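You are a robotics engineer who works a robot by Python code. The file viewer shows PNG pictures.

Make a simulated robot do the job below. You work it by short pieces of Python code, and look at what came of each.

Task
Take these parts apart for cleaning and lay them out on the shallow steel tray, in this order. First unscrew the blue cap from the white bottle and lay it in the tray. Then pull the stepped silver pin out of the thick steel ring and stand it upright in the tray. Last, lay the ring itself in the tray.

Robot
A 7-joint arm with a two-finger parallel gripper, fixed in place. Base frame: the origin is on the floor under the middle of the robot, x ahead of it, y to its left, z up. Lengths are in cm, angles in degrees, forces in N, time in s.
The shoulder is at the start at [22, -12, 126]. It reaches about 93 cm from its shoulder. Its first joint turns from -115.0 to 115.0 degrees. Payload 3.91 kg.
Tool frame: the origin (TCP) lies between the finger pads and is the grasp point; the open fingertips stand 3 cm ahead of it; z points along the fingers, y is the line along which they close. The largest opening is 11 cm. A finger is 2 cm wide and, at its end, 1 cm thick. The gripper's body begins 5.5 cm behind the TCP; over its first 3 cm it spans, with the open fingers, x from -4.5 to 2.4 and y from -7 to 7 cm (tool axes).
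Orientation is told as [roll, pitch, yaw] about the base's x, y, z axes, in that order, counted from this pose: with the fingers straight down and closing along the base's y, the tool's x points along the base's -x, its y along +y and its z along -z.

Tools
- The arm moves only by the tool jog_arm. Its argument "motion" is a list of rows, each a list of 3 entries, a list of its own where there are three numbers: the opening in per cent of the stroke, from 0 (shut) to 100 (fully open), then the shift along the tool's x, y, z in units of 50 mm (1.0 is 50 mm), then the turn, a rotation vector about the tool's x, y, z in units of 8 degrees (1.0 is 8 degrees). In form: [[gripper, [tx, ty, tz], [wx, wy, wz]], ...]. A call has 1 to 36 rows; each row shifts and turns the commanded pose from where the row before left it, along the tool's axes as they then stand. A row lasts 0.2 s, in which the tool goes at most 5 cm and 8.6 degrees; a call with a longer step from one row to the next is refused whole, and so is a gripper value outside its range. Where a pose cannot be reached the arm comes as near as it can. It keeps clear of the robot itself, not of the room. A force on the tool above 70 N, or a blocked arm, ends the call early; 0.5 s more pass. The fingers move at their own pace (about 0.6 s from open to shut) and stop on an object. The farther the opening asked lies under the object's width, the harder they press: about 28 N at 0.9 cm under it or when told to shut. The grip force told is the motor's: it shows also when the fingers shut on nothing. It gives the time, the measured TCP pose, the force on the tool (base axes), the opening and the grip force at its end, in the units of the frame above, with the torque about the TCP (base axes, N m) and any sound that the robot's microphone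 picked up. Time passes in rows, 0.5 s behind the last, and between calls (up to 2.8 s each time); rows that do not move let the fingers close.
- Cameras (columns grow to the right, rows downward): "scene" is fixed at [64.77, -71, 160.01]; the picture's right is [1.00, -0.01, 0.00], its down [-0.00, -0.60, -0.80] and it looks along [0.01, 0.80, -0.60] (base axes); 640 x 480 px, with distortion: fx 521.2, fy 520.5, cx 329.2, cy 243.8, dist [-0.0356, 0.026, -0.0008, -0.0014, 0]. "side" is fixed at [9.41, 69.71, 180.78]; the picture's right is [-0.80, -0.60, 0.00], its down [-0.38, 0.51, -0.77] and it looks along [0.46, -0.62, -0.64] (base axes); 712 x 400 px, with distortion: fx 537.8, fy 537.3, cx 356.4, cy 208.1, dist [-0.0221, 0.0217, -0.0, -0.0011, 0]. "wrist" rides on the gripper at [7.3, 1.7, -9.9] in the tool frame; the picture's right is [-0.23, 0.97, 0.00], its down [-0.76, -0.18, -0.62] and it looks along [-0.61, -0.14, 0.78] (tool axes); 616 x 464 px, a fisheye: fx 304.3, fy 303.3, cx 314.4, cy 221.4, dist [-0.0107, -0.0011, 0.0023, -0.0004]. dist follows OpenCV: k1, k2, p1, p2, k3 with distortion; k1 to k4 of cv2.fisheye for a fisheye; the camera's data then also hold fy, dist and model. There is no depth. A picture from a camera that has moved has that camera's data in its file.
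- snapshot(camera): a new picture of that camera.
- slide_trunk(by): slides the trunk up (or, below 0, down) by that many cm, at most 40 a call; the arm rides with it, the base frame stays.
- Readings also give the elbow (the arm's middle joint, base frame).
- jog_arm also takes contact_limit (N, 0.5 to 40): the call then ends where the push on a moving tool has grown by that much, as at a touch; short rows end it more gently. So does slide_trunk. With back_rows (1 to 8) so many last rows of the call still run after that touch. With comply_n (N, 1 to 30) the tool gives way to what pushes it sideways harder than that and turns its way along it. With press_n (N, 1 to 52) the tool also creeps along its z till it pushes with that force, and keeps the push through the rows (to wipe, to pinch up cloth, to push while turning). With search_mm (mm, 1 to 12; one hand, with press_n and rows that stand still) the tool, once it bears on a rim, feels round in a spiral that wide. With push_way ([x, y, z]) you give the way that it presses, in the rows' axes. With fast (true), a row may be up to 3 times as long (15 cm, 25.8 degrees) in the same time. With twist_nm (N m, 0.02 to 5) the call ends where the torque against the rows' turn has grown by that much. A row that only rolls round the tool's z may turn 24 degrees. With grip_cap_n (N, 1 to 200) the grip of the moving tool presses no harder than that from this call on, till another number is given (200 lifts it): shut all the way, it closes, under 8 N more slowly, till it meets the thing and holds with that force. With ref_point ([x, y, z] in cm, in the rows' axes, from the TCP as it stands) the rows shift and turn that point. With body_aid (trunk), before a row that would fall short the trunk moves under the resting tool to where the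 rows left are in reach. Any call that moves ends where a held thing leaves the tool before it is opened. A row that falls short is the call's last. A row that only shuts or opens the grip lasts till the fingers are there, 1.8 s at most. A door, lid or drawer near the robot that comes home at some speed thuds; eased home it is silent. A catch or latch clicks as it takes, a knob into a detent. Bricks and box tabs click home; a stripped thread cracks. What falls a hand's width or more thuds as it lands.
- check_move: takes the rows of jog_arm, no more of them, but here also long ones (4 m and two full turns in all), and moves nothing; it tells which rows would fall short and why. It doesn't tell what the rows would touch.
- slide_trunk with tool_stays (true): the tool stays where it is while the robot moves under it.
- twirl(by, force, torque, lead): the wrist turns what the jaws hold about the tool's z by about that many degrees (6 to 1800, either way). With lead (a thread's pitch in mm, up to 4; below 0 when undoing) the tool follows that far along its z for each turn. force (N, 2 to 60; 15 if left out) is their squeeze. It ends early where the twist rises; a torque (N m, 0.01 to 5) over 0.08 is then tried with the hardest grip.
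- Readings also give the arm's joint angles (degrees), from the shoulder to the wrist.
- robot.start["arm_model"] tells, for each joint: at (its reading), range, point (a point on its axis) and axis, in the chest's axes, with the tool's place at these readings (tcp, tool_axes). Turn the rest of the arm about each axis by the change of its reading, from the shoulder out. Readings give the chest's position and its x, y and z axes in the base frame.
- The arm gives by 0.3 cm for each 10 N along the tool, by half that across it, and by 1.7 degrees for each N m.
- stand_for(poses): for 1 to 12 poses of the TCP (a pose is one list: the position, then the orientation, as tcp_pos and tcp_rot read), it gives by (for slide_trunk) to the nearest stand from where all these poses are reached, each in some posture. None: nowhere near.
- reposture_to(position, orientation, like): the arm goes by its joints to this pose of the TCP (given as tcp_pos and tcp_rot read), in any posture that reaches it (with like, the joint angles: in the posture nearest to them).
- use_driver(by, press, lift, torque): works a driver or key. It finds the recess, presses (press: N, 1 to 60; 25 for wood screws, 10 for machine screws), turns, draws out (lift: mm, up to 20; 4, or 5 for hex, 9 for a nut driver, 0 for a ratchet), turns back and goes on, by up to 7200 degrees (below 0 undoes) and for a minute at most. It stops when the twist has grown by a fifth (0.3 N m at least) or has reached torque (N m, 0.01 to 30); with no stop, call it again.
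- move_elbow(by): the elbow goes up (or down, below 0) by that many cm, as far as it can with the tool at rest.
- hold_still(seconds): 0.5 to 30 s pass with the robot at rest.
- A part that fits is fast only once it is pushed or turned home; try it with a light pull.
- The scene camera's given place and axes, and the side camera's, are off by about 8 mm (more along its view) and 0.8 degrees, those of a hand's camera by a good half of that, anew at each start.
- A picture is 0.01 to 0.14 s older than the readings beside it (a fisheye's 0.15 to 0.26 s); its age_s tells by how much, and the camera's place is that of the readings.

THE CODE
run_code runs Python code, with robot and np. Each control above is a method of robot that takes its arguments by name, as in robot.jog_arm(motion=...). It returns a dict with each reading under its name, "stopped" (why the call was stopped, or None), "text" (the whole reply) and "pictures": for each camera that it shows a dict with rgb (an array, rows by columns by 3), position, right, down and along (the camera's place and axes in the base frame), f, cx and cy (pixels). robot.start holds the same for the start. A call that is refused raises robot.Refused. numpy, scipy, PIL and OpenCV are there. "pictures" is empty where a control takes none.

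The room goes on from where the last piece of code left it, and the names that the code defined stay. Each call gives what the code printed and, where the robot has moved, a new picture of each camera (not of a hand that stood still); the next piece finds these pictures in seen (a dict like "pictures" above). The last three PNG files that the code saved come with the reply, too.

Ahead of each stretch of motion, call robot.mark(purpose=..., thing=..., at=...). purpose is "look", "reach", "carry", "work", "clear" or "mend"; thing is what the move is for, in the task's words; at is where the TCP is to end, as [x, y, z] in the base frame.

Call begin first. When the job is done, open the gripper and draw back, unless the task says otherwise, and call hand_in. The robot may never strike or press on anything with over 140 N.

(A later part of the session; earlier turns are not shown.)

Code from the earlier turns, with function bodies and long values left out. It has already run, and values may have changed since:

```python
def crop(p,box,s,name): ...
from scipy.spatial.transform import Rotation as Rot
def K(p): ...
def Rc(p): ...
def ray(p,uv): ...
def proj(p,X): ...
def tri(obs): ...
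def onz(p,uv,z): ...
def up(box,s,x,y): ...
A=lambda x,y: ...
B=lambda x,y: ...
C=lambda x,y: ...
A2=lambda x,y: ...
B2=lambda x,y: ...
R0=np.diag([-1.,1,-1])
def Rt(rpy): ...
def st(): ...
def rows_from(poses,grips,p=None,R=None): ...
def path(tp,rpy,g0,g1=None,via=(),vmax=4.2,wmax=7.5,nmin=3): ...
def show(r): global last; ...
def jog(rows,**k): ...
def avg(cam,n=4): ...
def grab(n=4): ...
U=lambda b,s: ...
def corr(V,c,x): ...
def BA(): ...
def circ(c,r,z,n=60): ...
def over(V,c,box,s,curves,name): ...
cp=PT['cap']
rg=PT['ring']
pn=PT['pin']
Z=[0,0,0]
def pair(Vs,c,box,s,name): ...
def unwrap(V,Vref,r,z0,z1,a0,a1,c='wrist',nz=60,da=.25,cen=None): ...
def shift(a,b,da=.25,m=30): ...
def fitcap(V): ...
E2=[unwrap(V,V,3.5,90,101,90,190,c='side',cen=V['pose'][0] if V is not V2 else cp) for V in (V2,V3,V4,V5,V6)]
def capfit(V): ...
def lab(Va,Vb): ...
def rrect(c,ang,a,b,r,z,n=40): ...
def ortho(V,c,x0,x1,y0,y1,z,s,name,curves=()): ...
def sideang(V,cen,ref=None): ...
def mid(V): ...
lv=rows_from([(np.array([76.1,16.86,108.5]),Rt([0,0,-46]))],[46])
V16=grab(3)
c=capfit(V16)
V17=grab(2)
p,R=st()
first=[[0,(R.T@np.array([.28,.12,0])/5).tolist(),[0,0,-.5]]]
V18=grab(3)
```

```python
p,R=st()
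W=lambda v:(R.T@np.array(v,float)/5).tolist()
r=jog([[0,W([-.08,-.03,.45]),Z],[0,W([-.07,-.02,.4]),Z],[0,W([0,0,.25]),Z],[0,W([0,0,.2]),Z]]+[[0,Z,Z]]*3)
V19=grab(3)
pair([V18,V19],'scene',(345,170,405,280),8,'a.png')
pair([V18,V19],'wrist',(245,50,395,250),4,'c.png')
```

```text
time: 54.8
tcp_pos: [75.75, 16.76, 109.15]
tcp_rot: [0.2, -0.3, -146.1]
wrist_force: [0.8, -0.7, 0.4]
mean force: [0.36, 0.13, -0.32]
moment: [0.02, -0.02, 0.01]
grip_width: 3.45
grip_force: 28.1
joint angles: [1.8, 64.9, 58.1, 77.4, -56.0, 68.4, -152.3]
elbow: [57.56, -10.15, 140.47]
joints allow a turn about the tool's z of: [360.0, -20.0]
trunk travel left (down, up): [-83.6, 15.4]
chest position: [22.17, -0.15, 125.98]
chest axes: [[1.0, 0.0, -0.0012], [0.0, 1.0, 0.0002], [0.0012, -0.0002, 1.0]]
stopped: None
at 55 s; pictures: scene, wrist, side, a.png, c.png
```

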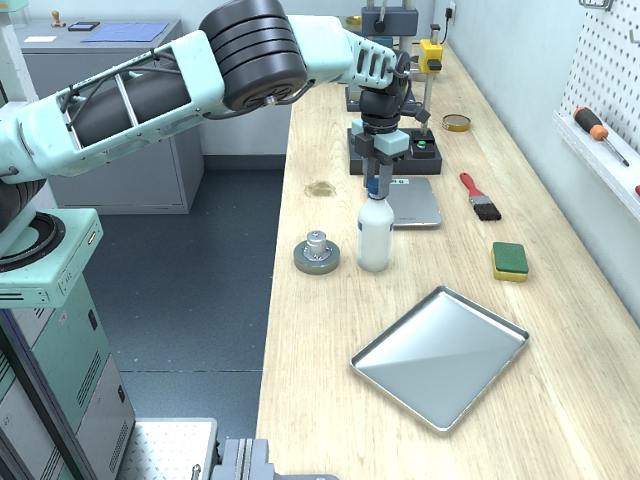

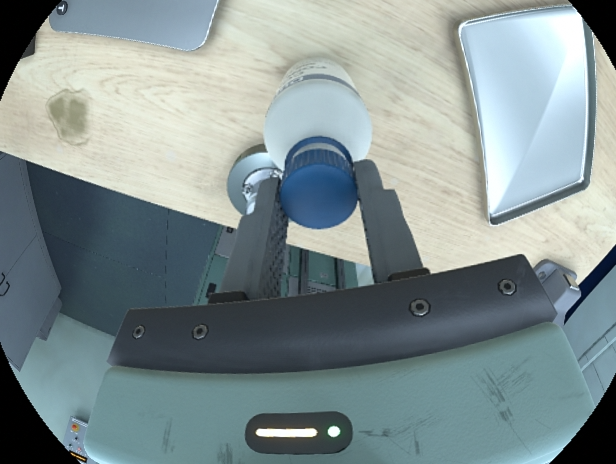

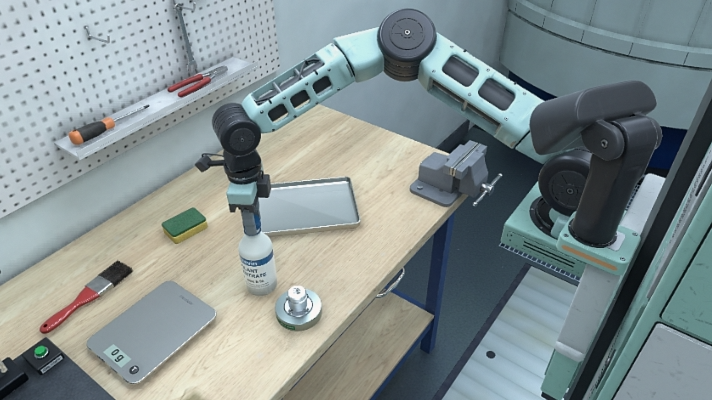

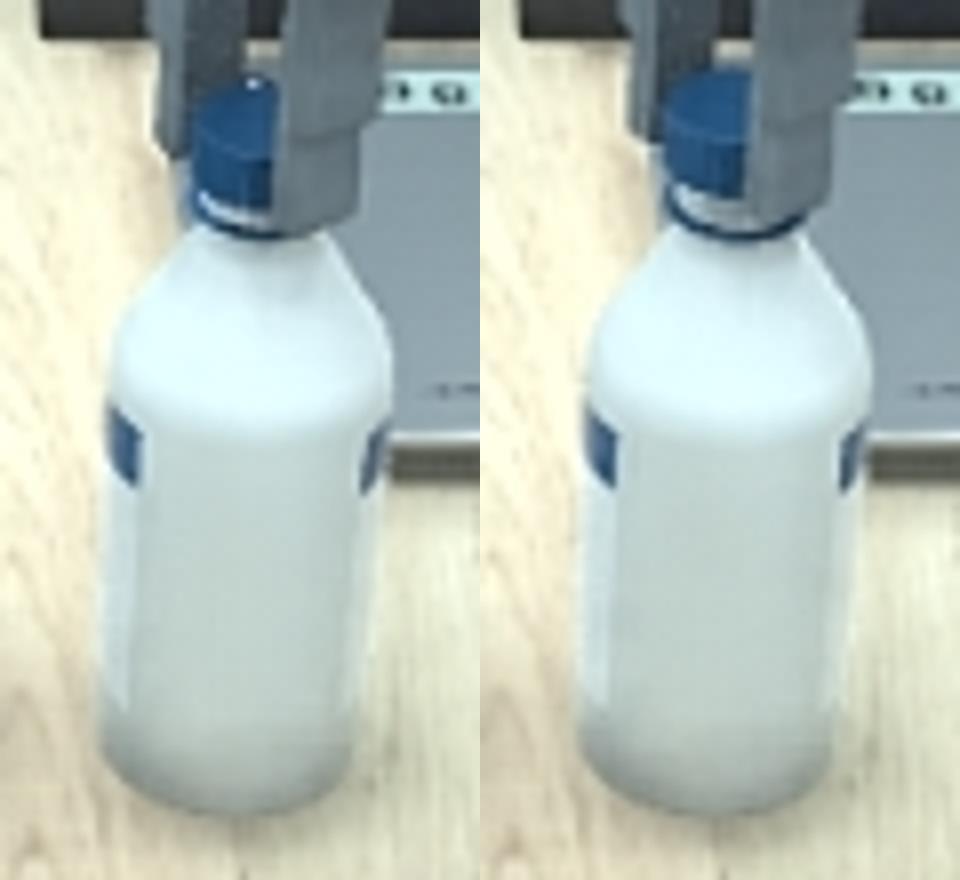

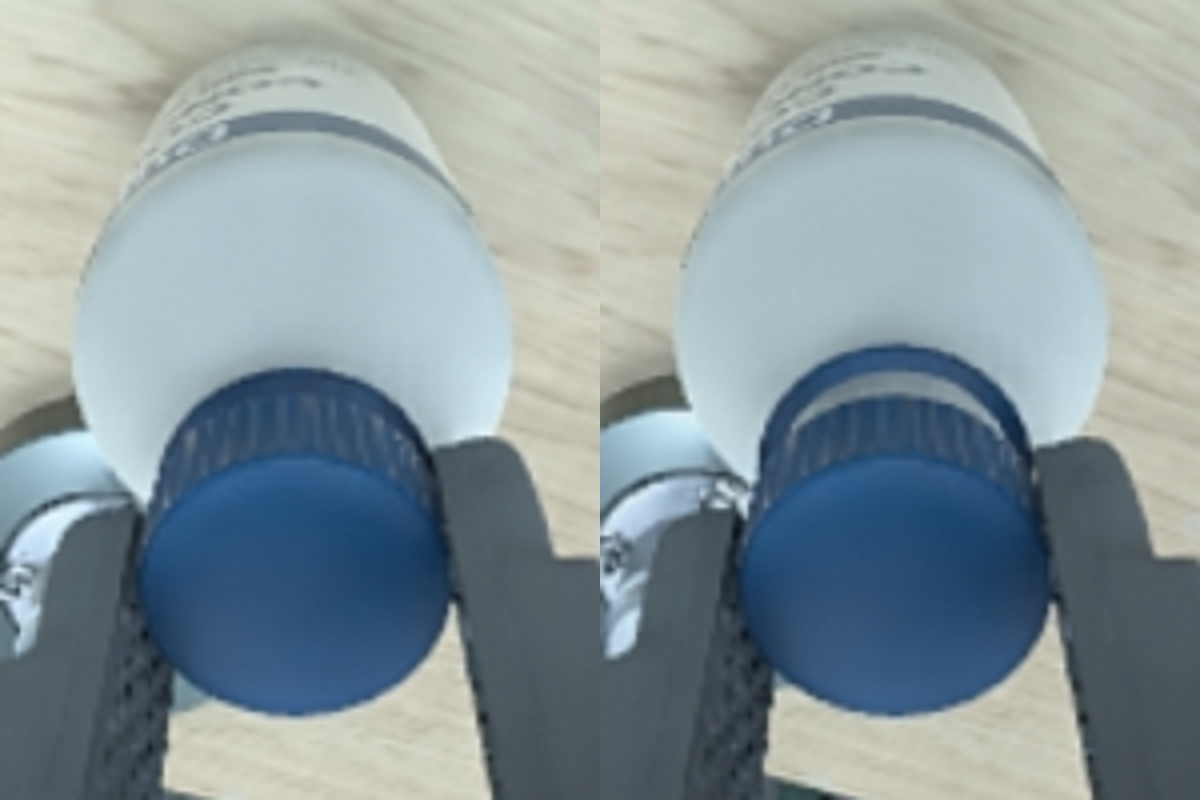

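```python
TC=np.array([86.1,-8.85]); TA=43.3
def tl(u,w): t=np.radians(TA); return TC+u*np.array([np.cos(t),np.sin(t)])+w*np.array([-np.sin(t),np.cos(t)])
capP,pinP,ringP=tl(-8.6,-4.8),tl(-7.8,3.6),tl(3.2,0.5); print(capP,pinP,ringP)
cur=[rrect(TC,TA,14.0,9.95,1.2,89.75),circ(capP,1.8,0),circ(pinP,3,0),circ(ringP,5,0)]
ortho(V19,'scene',67,106,-28,11,89.75,24,'b.png',cur)
ortho(V19,'wrist',67,106,-28,11,89.75,24,'a.png',cur)
def trace(rows):
    p,R=st(); o=[]
    for g,t,w in rows:
        p=p+R@np.array(t)*5; R=R@Rot.from_rotvec(np.array(w)*8,degrees=True).as_matrix()
        o.append(np.r_[p,Rot.from_matrix(R@R0).as_euler('xyz',degrees=True),g])
    return np.array(o)
np.set_printoptions(suppress=True,linewidth=150)
p,R=st(); e=np.r_[capP,92.3]
rows=path(e,[0,0,100],0,via=[p+[.1,0,4],p+[.1,0,6],p+[0,0,8],[81,-12,112],e+[0,0,8]],vmax=3.8,wmax=8.2)
print(trace(rows).round(1)); print(robot.check_move(motion=rows)['text'])
```

```text
[ 83.13308238 -18.24134707] [ 77.95442642 -11.57940123] [88.08596365 -6.29149489]
[[  75.8   16.8  109.5    0.2   -0.3 -146.9    0. ]
 [  75.8   16.8  110.6    0.2   -0.3 -149.5    0. ]
 [  75.9   16.5  112.4    0.2   -0.3 -153.7    0. ]
 [  76.2   14.6  113.9    0.2   -0.3 -159.5    0. ]
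 [  76.8   11.4  114.     0.2   -0.2 -167.1    0. ]
 [  77.4    8.1  113.5    0.2   -0.2 -175.1    0. ]
 [  78.1    4.8  112.6    0.2   -0.2  176.9    0. ]
 [  78.7    1.6  111.6    0.2   -0.1  168.9    0. ]
 [  79.4   -1.5  110.3    0.2   -0.1  160.9    0. ]
 [  80.    -4.5  108.8    0.2   -0.1  153.     0. ]
 [  80.6   -7.5  107.2    0.2   -0.1  145.     0. ]
 [  81.2  -10.3  105.3    0.1   -0.   137.     0. ]
 [  81.8  -12.9  103.1    0.1   -0.   129.     0. ]
 [  82.3  -15.1  100.6    0.1   -0.   121.     0. ]
 [  82.8  -16.9   97.9    0.1   -0.   113.4    0. ]
 [  83.   -17.8   95.5    0.    -0.   107.6    0. ]
 [  83.1  -18.2   93.7    0.    -0.   103.4    0. ]
 [  83.1  -18.2   92.7    0.     0.   100.8    0. ]
 [  83.1  -18.2   92.3    0.     0.   100.     0. ]]
every row is in reach
at 55 s; pictures: scene, wrist, side, b.png, a.png
```

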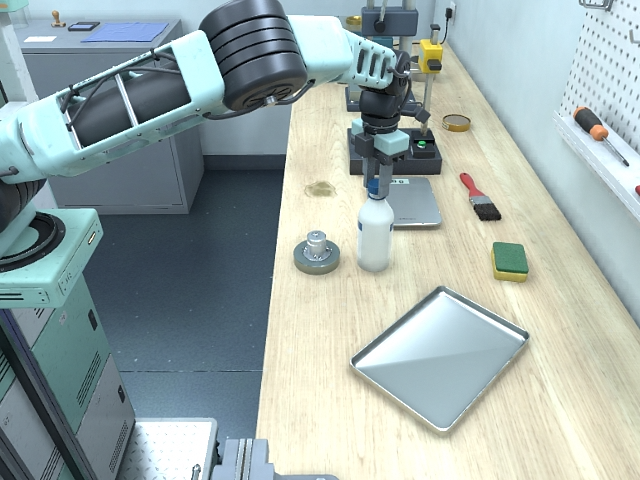

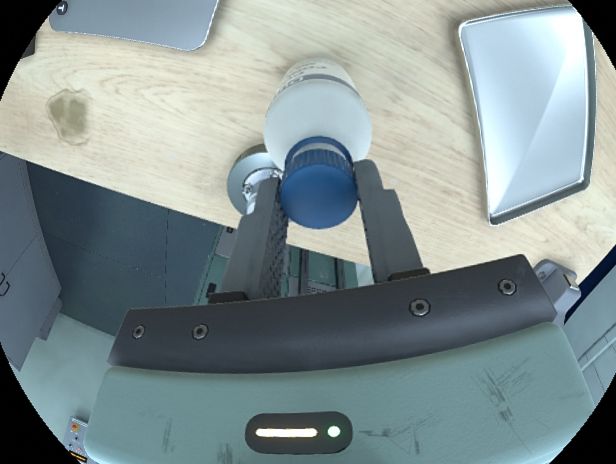

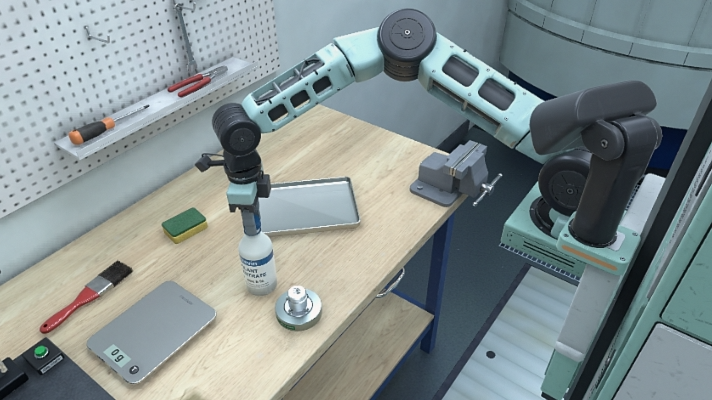

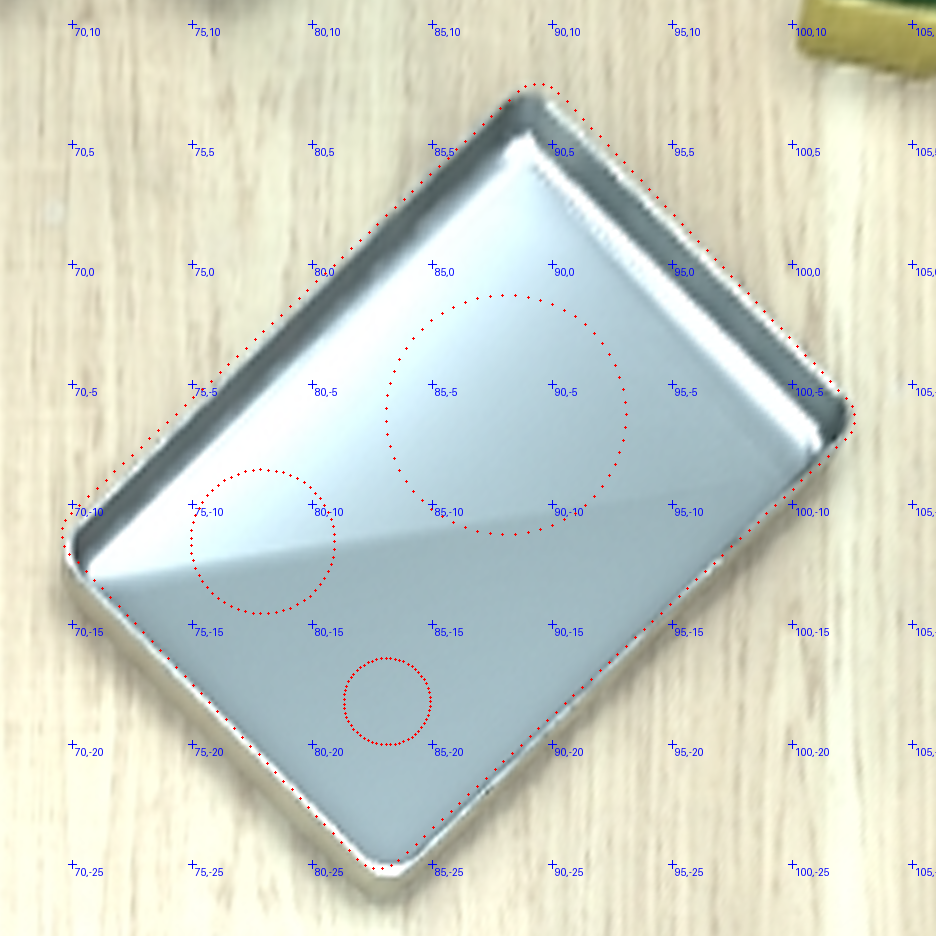

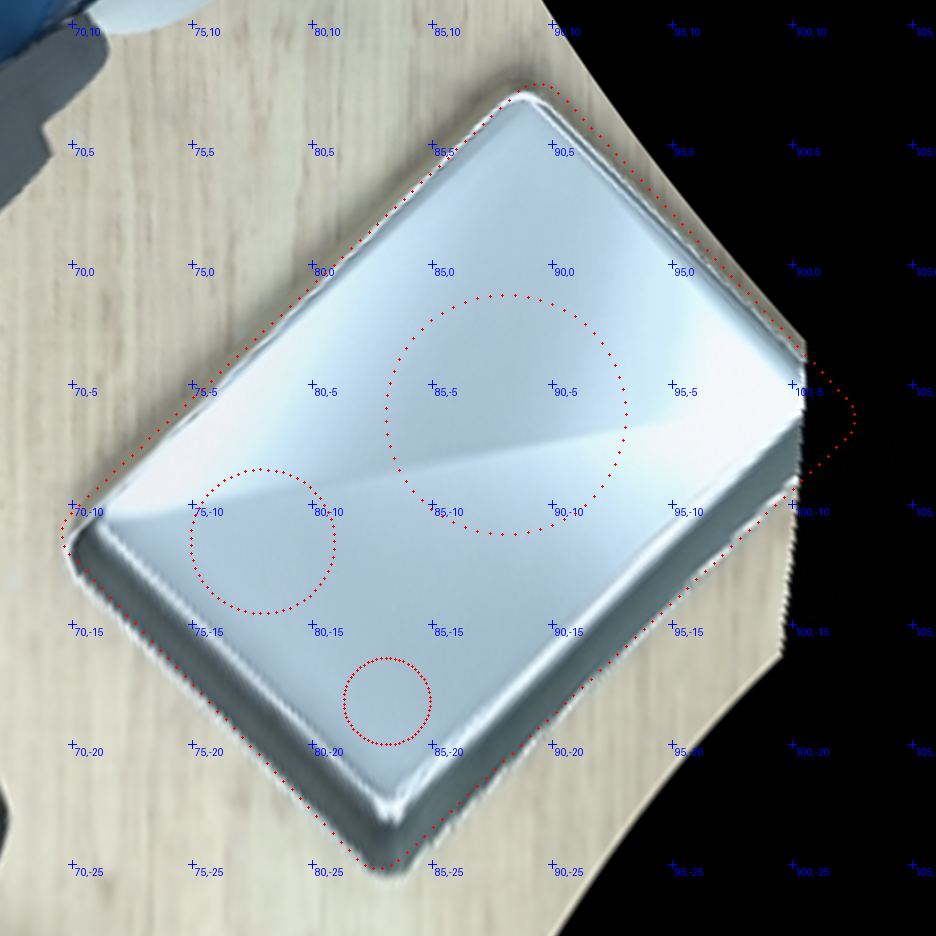

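```python
TC=np.array([86.05,-9.15]); TA=44.2
robot.mark(purpose='carry',thing='blue cap',at=[83.1,-18.2,91.3])
r=jog(rows)
if not r['stopped']:
    r=jog([[0,[0,0,.045],Z]]*7,contact_limit=3)
V20=grab(2)
crop(V20['scene'],(390,330,490,440),8,'a.png'); crop(V20['side'],(290,140,380,230),9,'b.png')
```

```text
time: 59.0
tcp_pos: [83.21, -18.06, 92.12]
tcp_rot: [0.2, -0.2, 99.8]
wrist_force: [0.0, -0.3, -0.1]
moment: [0.02, -0.01, 0.04]
grip_width: 3.45
grip_force: 27.9
joint angles: [22.7, 73.2, 31.1, 71.9, -42.9, 46.5, -80.0]
elbow: [57.5, -24.5, 134.19]
joints allow a turn about the tool's z of: [310.0, -100.0]
trunk travel left (down, up): [-83.6, 15.4]
chest position: [22.19, -0.11, 125.98]
chest axes: [[1.0, -0.0001, -0.0013], [0.0001, 1.0, 0.0007], [0.0013, -0.0007, 1.0]]
stopped: None
time: 60.7
tcp_pos: [83.11, -18.08, 91.5]
tcp_rot: [0.2, -0.2, 99.8]
wrist_force: [0.3, -0.6, 0.7]
moment: [-0.05, 0.0, -0.02]
grip_width: 3.45
grip_force: 27.7
joint angles: [22.5, 73.9, 30.8, 71.6, -43.1, 46.0, -79.9]
elbow: [57.58, -24.66, 133.63]
joints allow a turn about the tool's z of: [310.0, -100.0]
trunk travel left (down, up): [-83.7, 15.3]
chest position: [22.18, -0.11, 125.98]
chest axes: [[1.0, 0.0, -0.0012], [0.0, 1.0, 0.0007], [0.0012, -0.0007, 1.0]]
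stopped in row 6: the force on the tool changed by as much as was asked; the commanded pose now lies on the row's line, as far along as the tool got
stopped: stopped in row 6: the force on the tool changed by as much as was asked; the commanded pose now lies on the row's line, as far along as the tool got
at 61 s; pictures: scene, wrist, side, a.png, b.png
```

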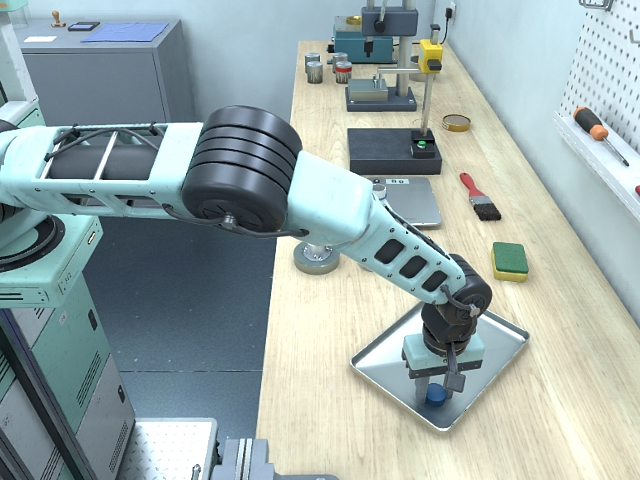

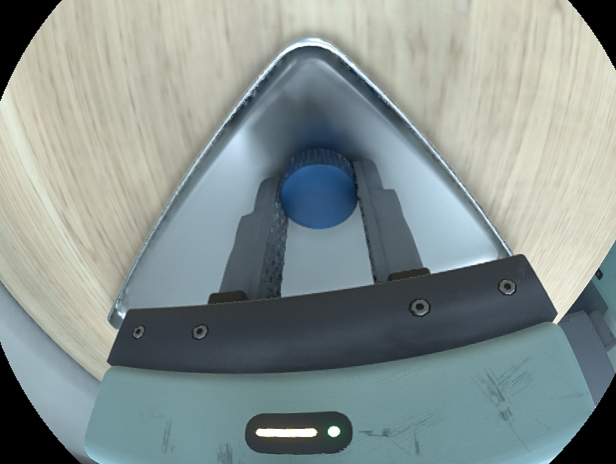

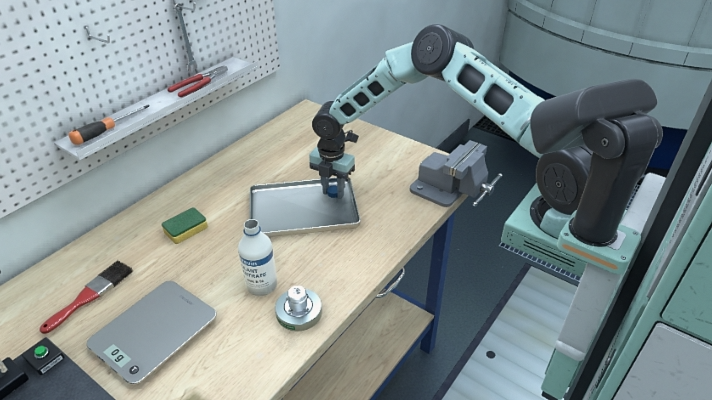

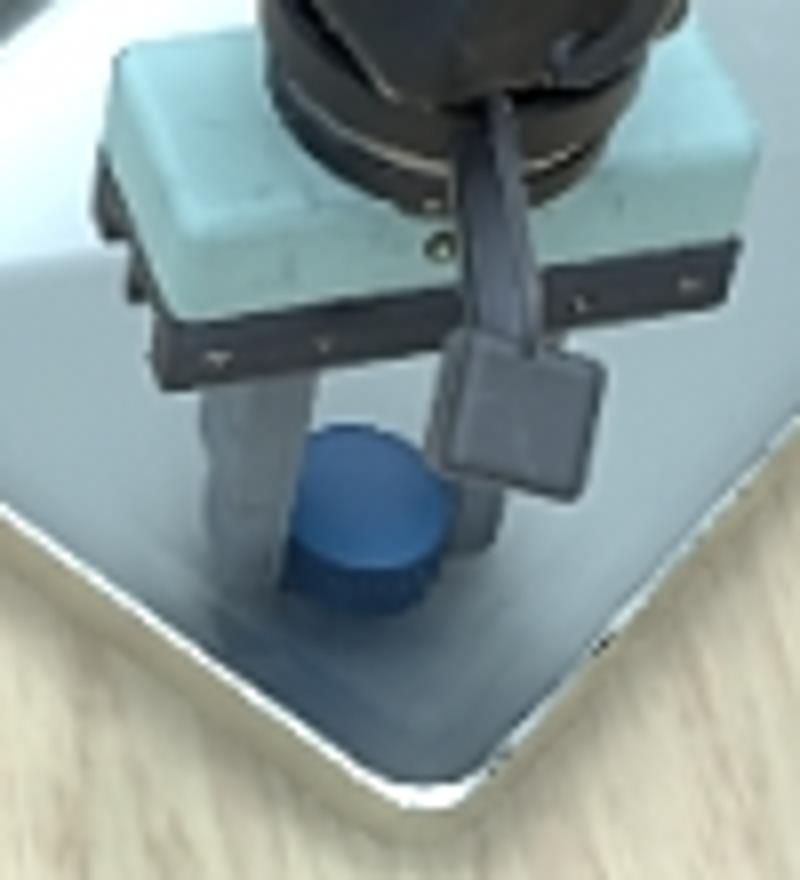

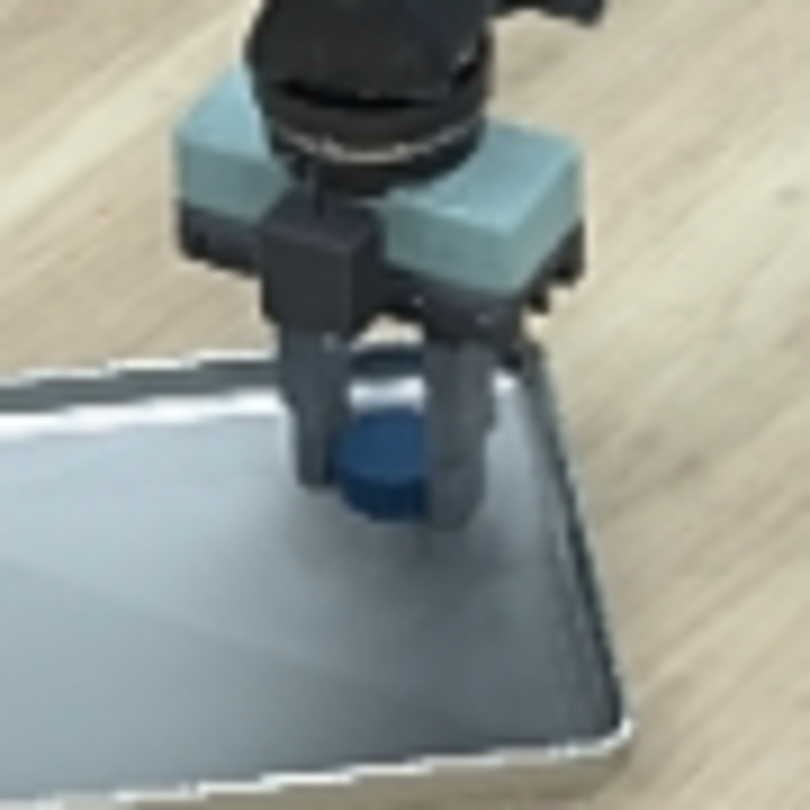

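```python
def boxpts(x0,x1,y0,y1,z0,z1):
    g=np.meshgrid(np.linspace(x0,x1,5),np.linspace(y0,y1,9),np.linspace(z0,z1,5)); return np.c_[g[0].ravel(),g[1].ravel(),g[2].ravel()]
HP=np.vstack([boxpts(-1,1,-7,7,-5.5,3),boxpts(-3,3,-7,7,-12,-5.5),boxpts(-5,0,-2.2,2.2,-11,-5.5),boxpts(2,10,-1,4.5,-14,-7.5),boxpts(-5.5,5.5,-5.5,5.5,-26,-12)])
def clear(rows,extra=None):
    o=[];H=HP if extra is None else np.vstack([HP,extra])
    for t in trace(rows):
        Q=t[:3]+H@Rt(t[3:6]).T
        rad=np.interp(Q[:,2],[88,101.5,104.6,107],[3.55,3.55,1.8,1.8])
        o.append(np.hypot(np.maximum(0,np.hypot(Q[:,0]-cp[0],Q[:,1]-cp[1])-rad),np.maximum(0,Q[:,2]-107)).min())
    return np.array(o).round(1)
robot.mark(purpose='clear',thing='blue cap',at=[83.1,-18.1,91.5])
r=jog([[46,Z,Z]])
p,R=st(); e=np.array([64.03,17.88,100.5])
rows=path(e,[0,0,0],46,56,via=[p+[0,0,6],p+[0,0,10],[62,-6,106],[63.5,17,106]],vmax=4.2,wmax=8.2)
cl=clear(rows); print(cl); print(trace(rows)[:5].round(1)); ck=robot.check_move(motion=rows)['text']; print(ck)
if cl.min()>3 and 'every row' in ck:
    robot.mark(purpose='reach',thing='stepped silver pin',at=e.tolist())
    r=jog(rows)
    V21=grab(4)
    cur=[circ(rg,5,rg[2]),circ(rg,3.05,rg[2]),circ(pn,1.9,pn[2])]
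    over(V21,'wrist',(215,30,425,230),5,cur,'a.png')
    crop(V21['wrist'],(215,30,425,230),5,'b.png')
```

```text
time: 61.9
tcp_pos: [83.1, -18.04, 91.5]
tcp_rot: [0.2, 0.0, 99.8]
wrist_force: [-0.7, -0.3, 1.1]
mean force: [-0.24, -0.57, 1.14]
moment: [-0.03, 0.0, -0.03]
grip_width: 5.04
grip_force: 0.1
joint angles: [22.4, 73.9, 30.7, 71.6, -43.1, 46.0, -79.8]
elbow: [57.58, -24.66, 133.63]
joints allow a turn about the tool's z of: [310.0, -100.0]
trunk travel left (down, up): [-83.7, 15.3]
chest position: [22.19, -0.11, 125.98]
chest axes: [[1.0, 0.0, -0.0012], [0.0, 1.0, 0.0007], [0.0012, -0.0007, 1.0]]
stopped: None
[27.  26.9 26.4 25.8 23.3 20.9 18.5 15.9 13.3 11.   8.9  7.3  6.2  5.7  5.3  5.2  5.2]
[[ 83.1 -18.   92.    0.2   0.   98.9  46.1]
 [ 83.1 -18.   93.3   0.2   0.   96.1  46.5]
 [ 82.6 -17.7  95.5   0.2   0.   91.5  47.1]
 [ 81.  -16.5  97.9   0.2   0.   85.1  47.9]
 [ 78.6 -14.3  99.9   0.2   0.   77.3  48.9]]
every row is in reach
time: 66.4
tcp_pos: [63.78, 17.68, 100.64]
tcp_rot: [0.0, 0.3, 0.2]
wrist_force: [0.0, -0.2, -0.1]
moment: [-0.02, 0.0, -0.02]
grip_width: 5.99
grip_force: 0.0
joint angles: [-30.5, 48.7, 6.6, 101.7, -9.7, 30.2, 43.1]
elbow: [48.73, 4.27, 148.54]
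joints allow a turn about the tool's z of: [190.0, -260.0]
trunk travel left (down, up): [-83.7, 15.3]
chest position: [22.1, -0.06, 126.1]
chest axes: [[1.0, 0.0, -0.001], [0.0, 1.0, 0.0001], [0.001, -0.0001, 1.0]]
stopped: None
at 66 s; pictures: scene, wrist, side, a.png, b.png
```

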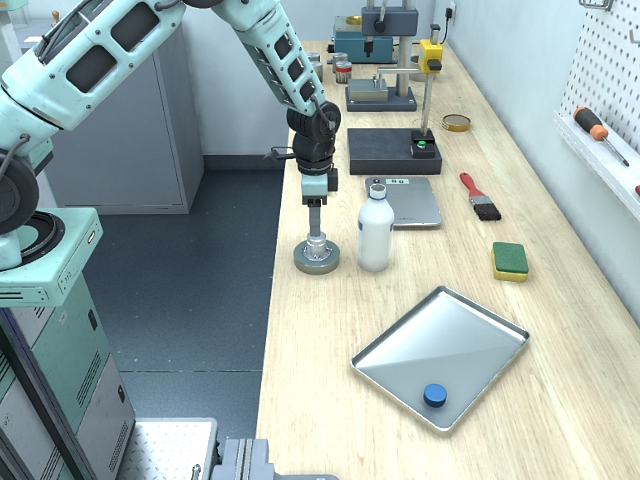

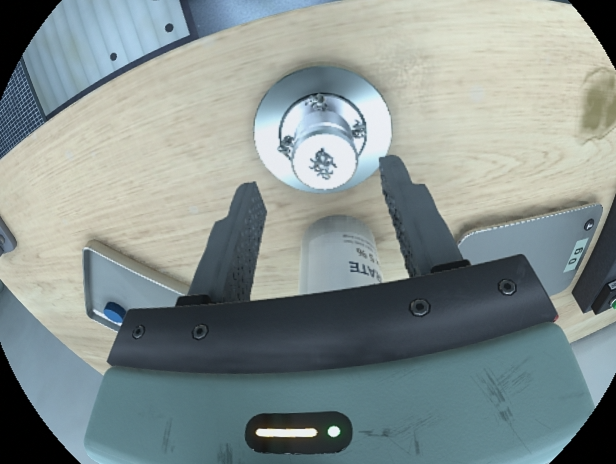

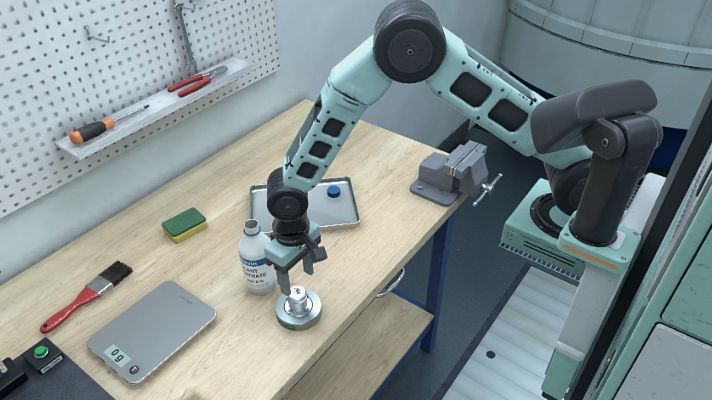

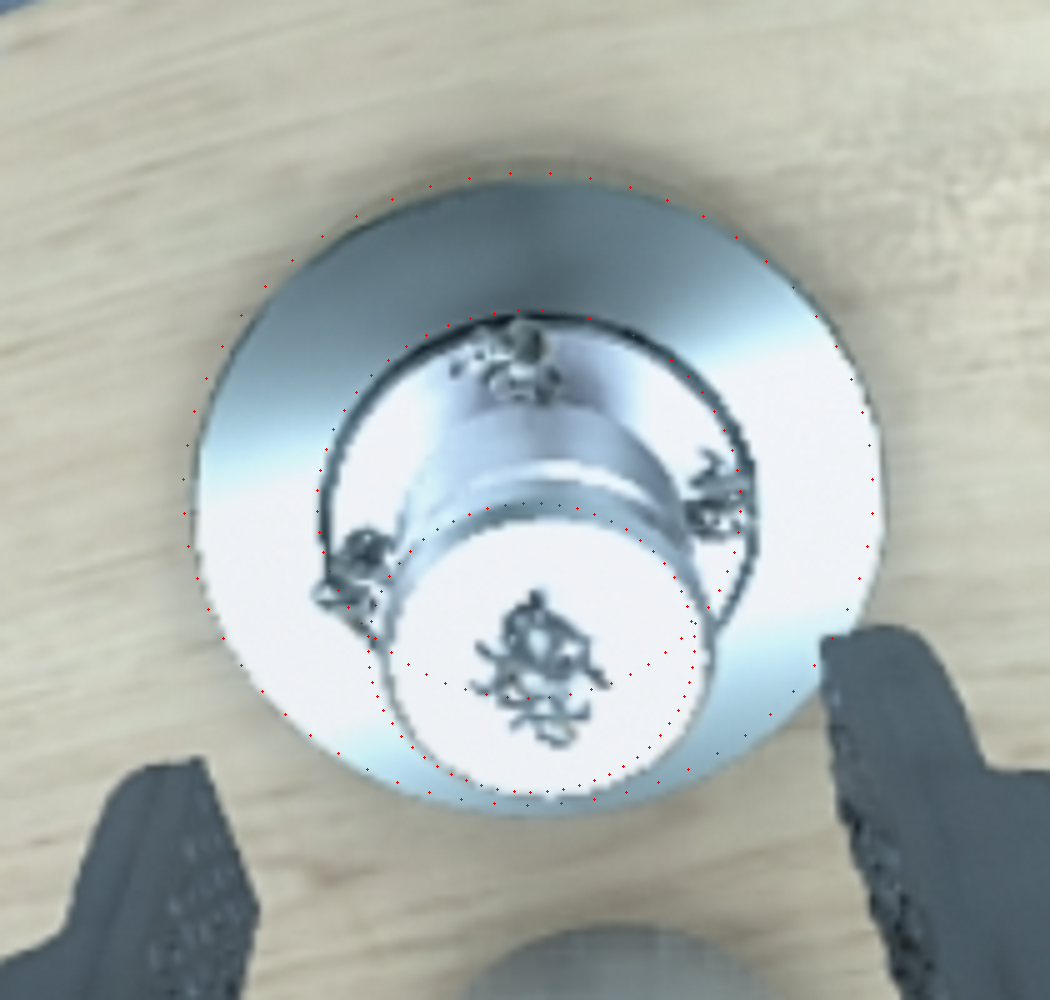

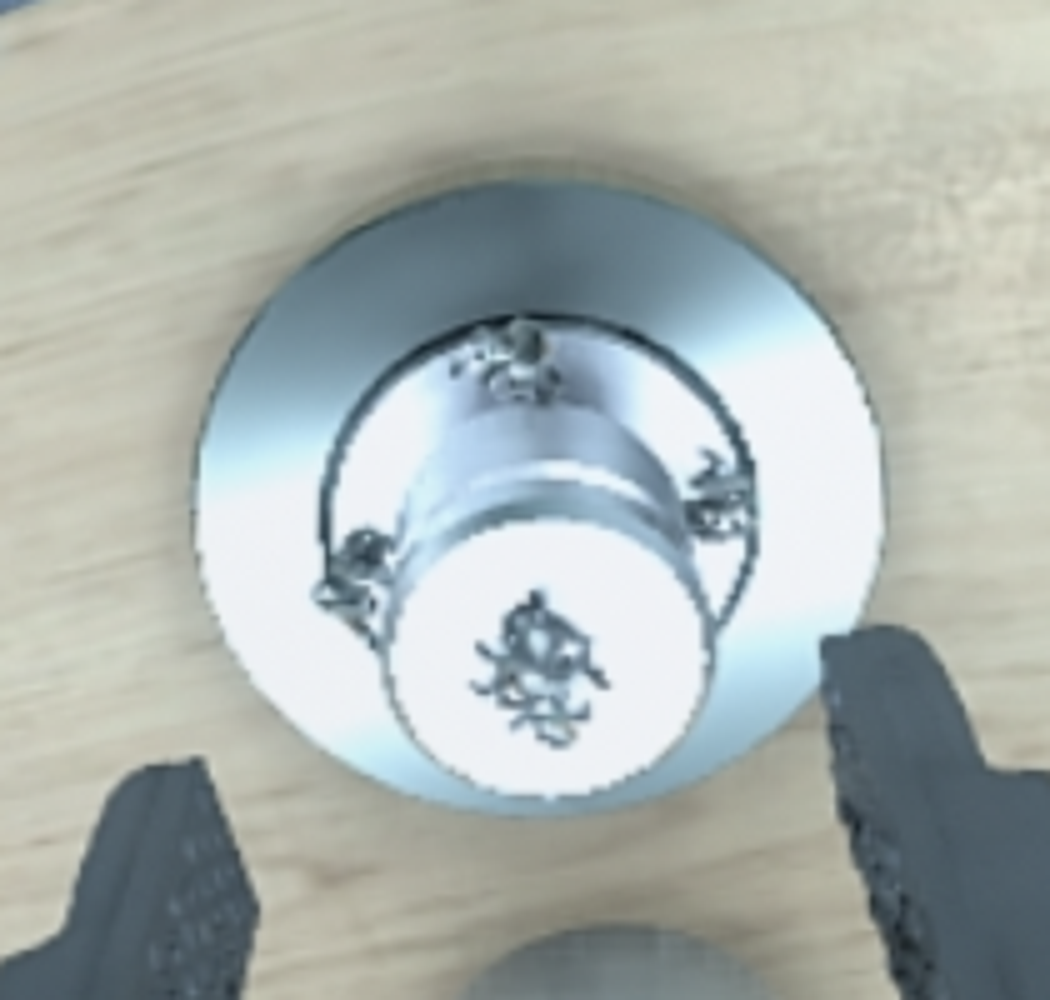

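```python
robot.mark(purpose='reach',thing='stepped silver pin',at=[64.12,17.98,94.5])
r=jog(path([64.1,17.95,94.5],[0,0.1,0],55,50,vmax=1.7))
p,R=st(); err=np.array([64.12,17.98,94.5])-p; print('err',err)
pre=[[46,(R.T@(err*.7)/5).tolist(),Z]] if np.abs(err[:2]).max()>.17 else []
r=jog(pre+[[0,Z,Z]]*3)
V22=grab(3)
crop(V22['wrist'],(200,60,440,290),4,'a.png'); crop(V22['scene'],(280,190,400,290),8,'b.png')
```

```text
time: 67.8
tcp_pos: [64.21, 17.96, 94.45]
tcp_rot: [0.0, -0.1, 0.1]
wrist_force: [0.4, -0.1, -0.8]
moment: [0.01, 0.03, 0.02]
grip_width: 5.39
grip_force: 0.1
joint angles: [-31.6, 56.8, 5.1, 98.4, -10.2, 25.1, 43.5]
elbow: [50.83, 6.1, 143.99]
joints allow a turn about the tool's z of: [190.0, -260.0]
trunk travel left (down, up): [-83.7, 15.3]
chest position: [22.1, -0.05, 126.1]
chest axes: [[1.0, 0.0, -0.001], [0.0, 1.0, 0.0], [0.001, 0.0, 1.0]]
stopped: None
err [-0.09  0.02  0.05]
time: 68.8
tcp_pos: [64.2, 18.0, 94.47]
tcp_rot: [0.0, -0.1, 0.1]
wrist_force: [-0.2, 1.4, -0.1]
mean force: [0.04, 0.7, 0.62]
moment: [-0.02, -0.03, 0.01]
grip_width: 3.96
grip_force: 27.7
joint angles: [-31.7, 56.8, 5.0, 98.4, -10.2, 25.2, 43.6]
elbow: [50.61, 6.1, 144.09]
joints allow a turn about the tool's z of: [190.0, -260.0]
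trunk travel left (down, up): [-83.7, 15.3]
chest position: [22.1, -0.05, 126.1]
chest axes: [[1.0, 0.0, -0.0011], [0.0, 1.0, 0.0], [0.0011, 0.0, 1.0]]
stopped: None
at 69 s; pictures: scene, wrist, side, a.png, b.png
```

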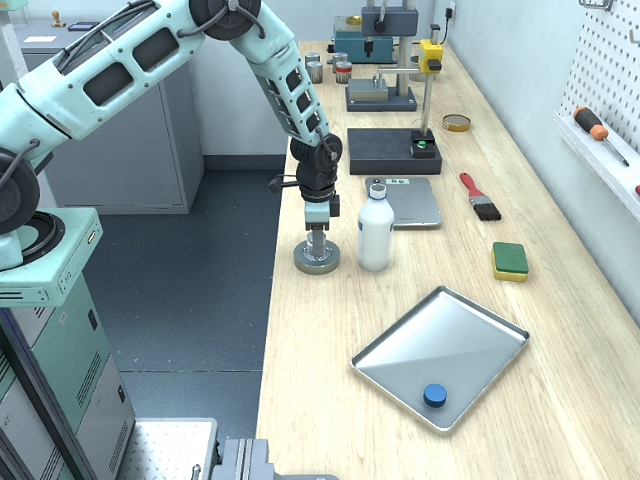

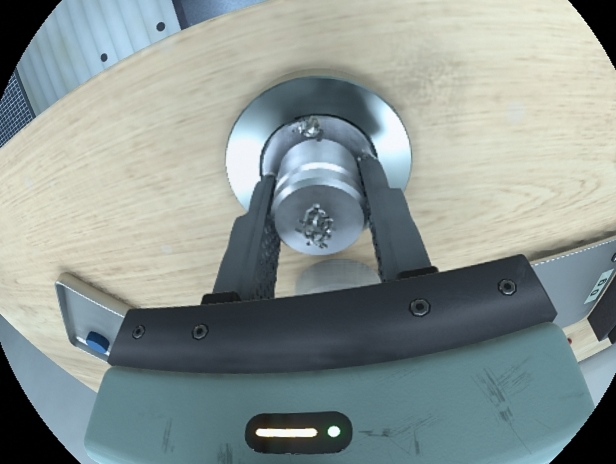

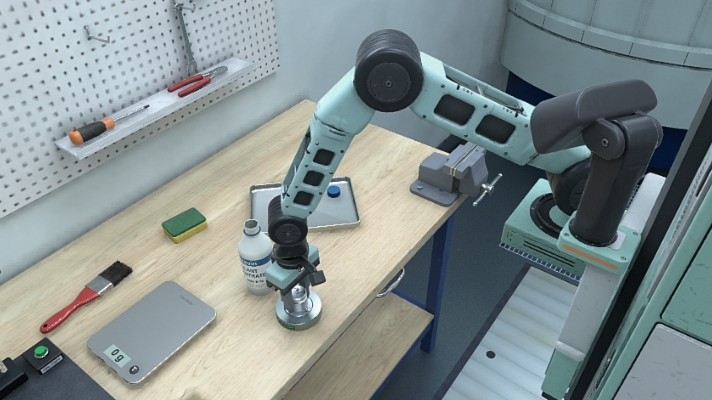

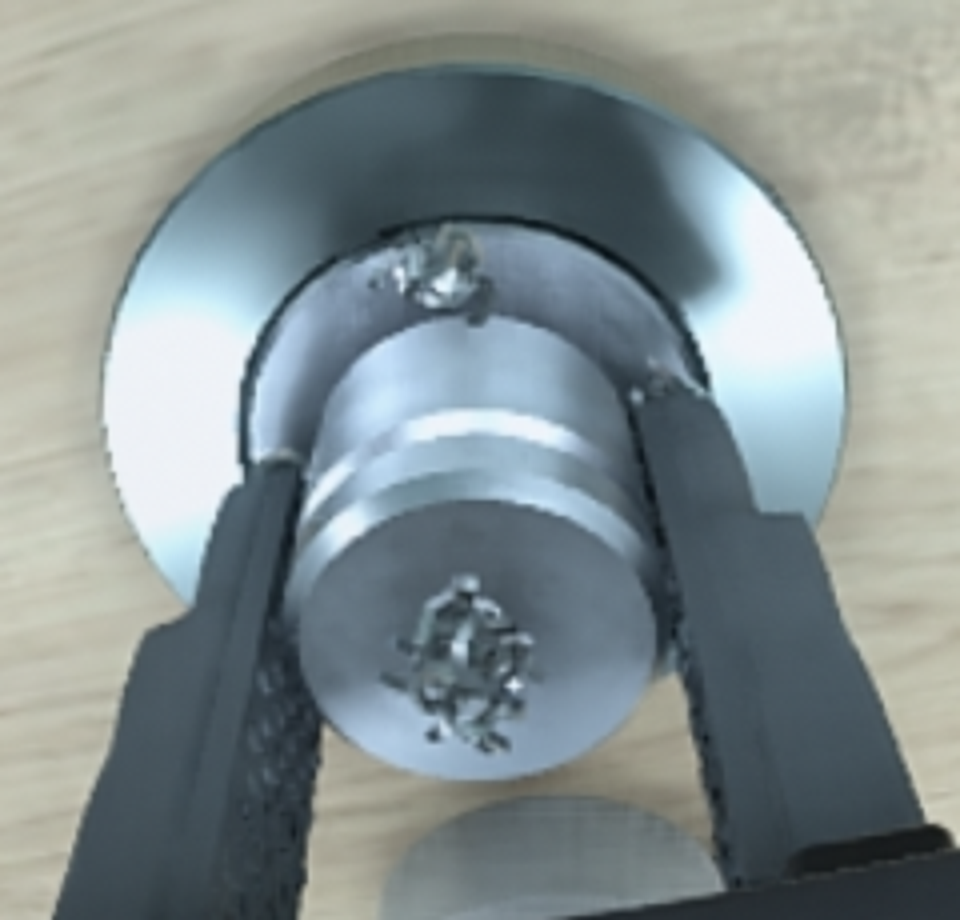

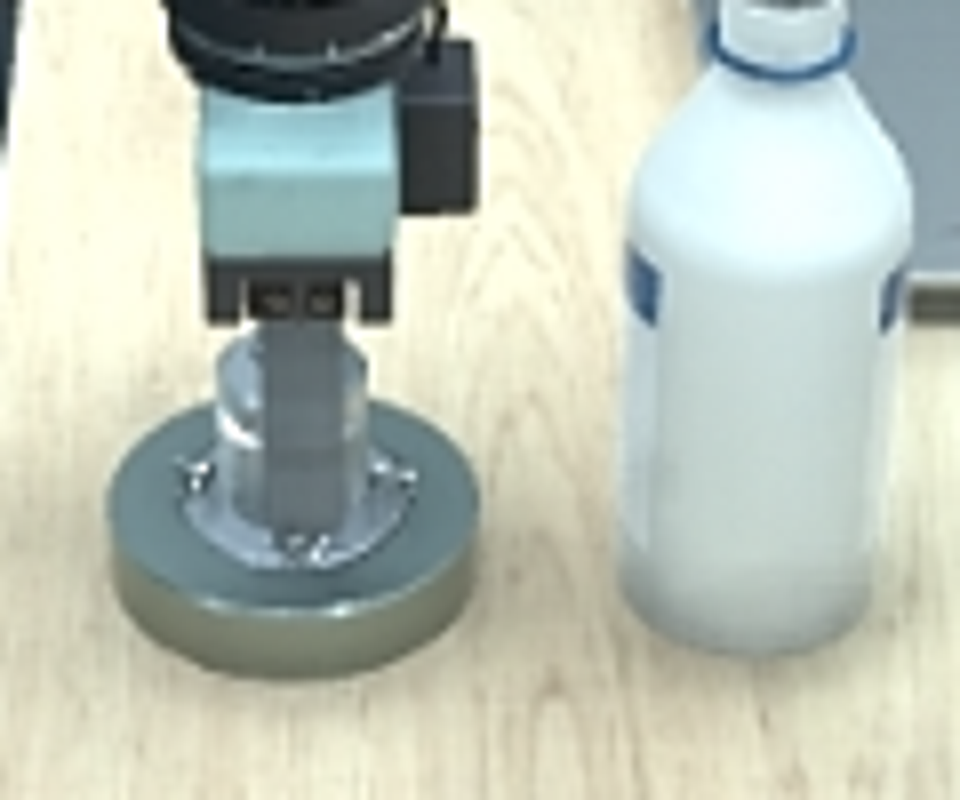

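```python
robot.mark(purpose='work',thing='stepped silver pin',at=[64.15,18.0,98])
r=jog([[0,[0,0,-d/5],Z] for d in (.15,.25,.3,.3,.3)])
V23=grab(3)
pair([V22,V23],'scene',(285,210,350,285),9,'a.png'); pair([V22,V23],'side',(265,265,335,340),8,'b.png')
```

```text
time: 70.2
tcp_pos: [64.24, 17.89, 95.75]
tcp_rot: [0.0, 0.0, 0.1]
wrist_force: [0.7, -0.5, -1.9]
moment: [0.0, 0.0, 0.0]
grip_width: 3.96
grip_force: 28.1
joint angles: [-31.5, 55.2, 5.3, 98.9, -10.0, 26.2, 43.3]
elbow: [50.45, 5.65, 144.89]
joints allow a turn about the tool's z of: [190.0, -260.0]
trunk travel left (down, up): [-83.7, 15.3]
chest position: [22.11, -0.05, 126.1]
chest axes: [[1.0, 0.0, -0.0011], [0.0, 1.0, 0.0], [0.0011, 0.0, 1.0]]
stopped: None
at 70 s; pictures: scene, wrist, side, a.png, b.png
```

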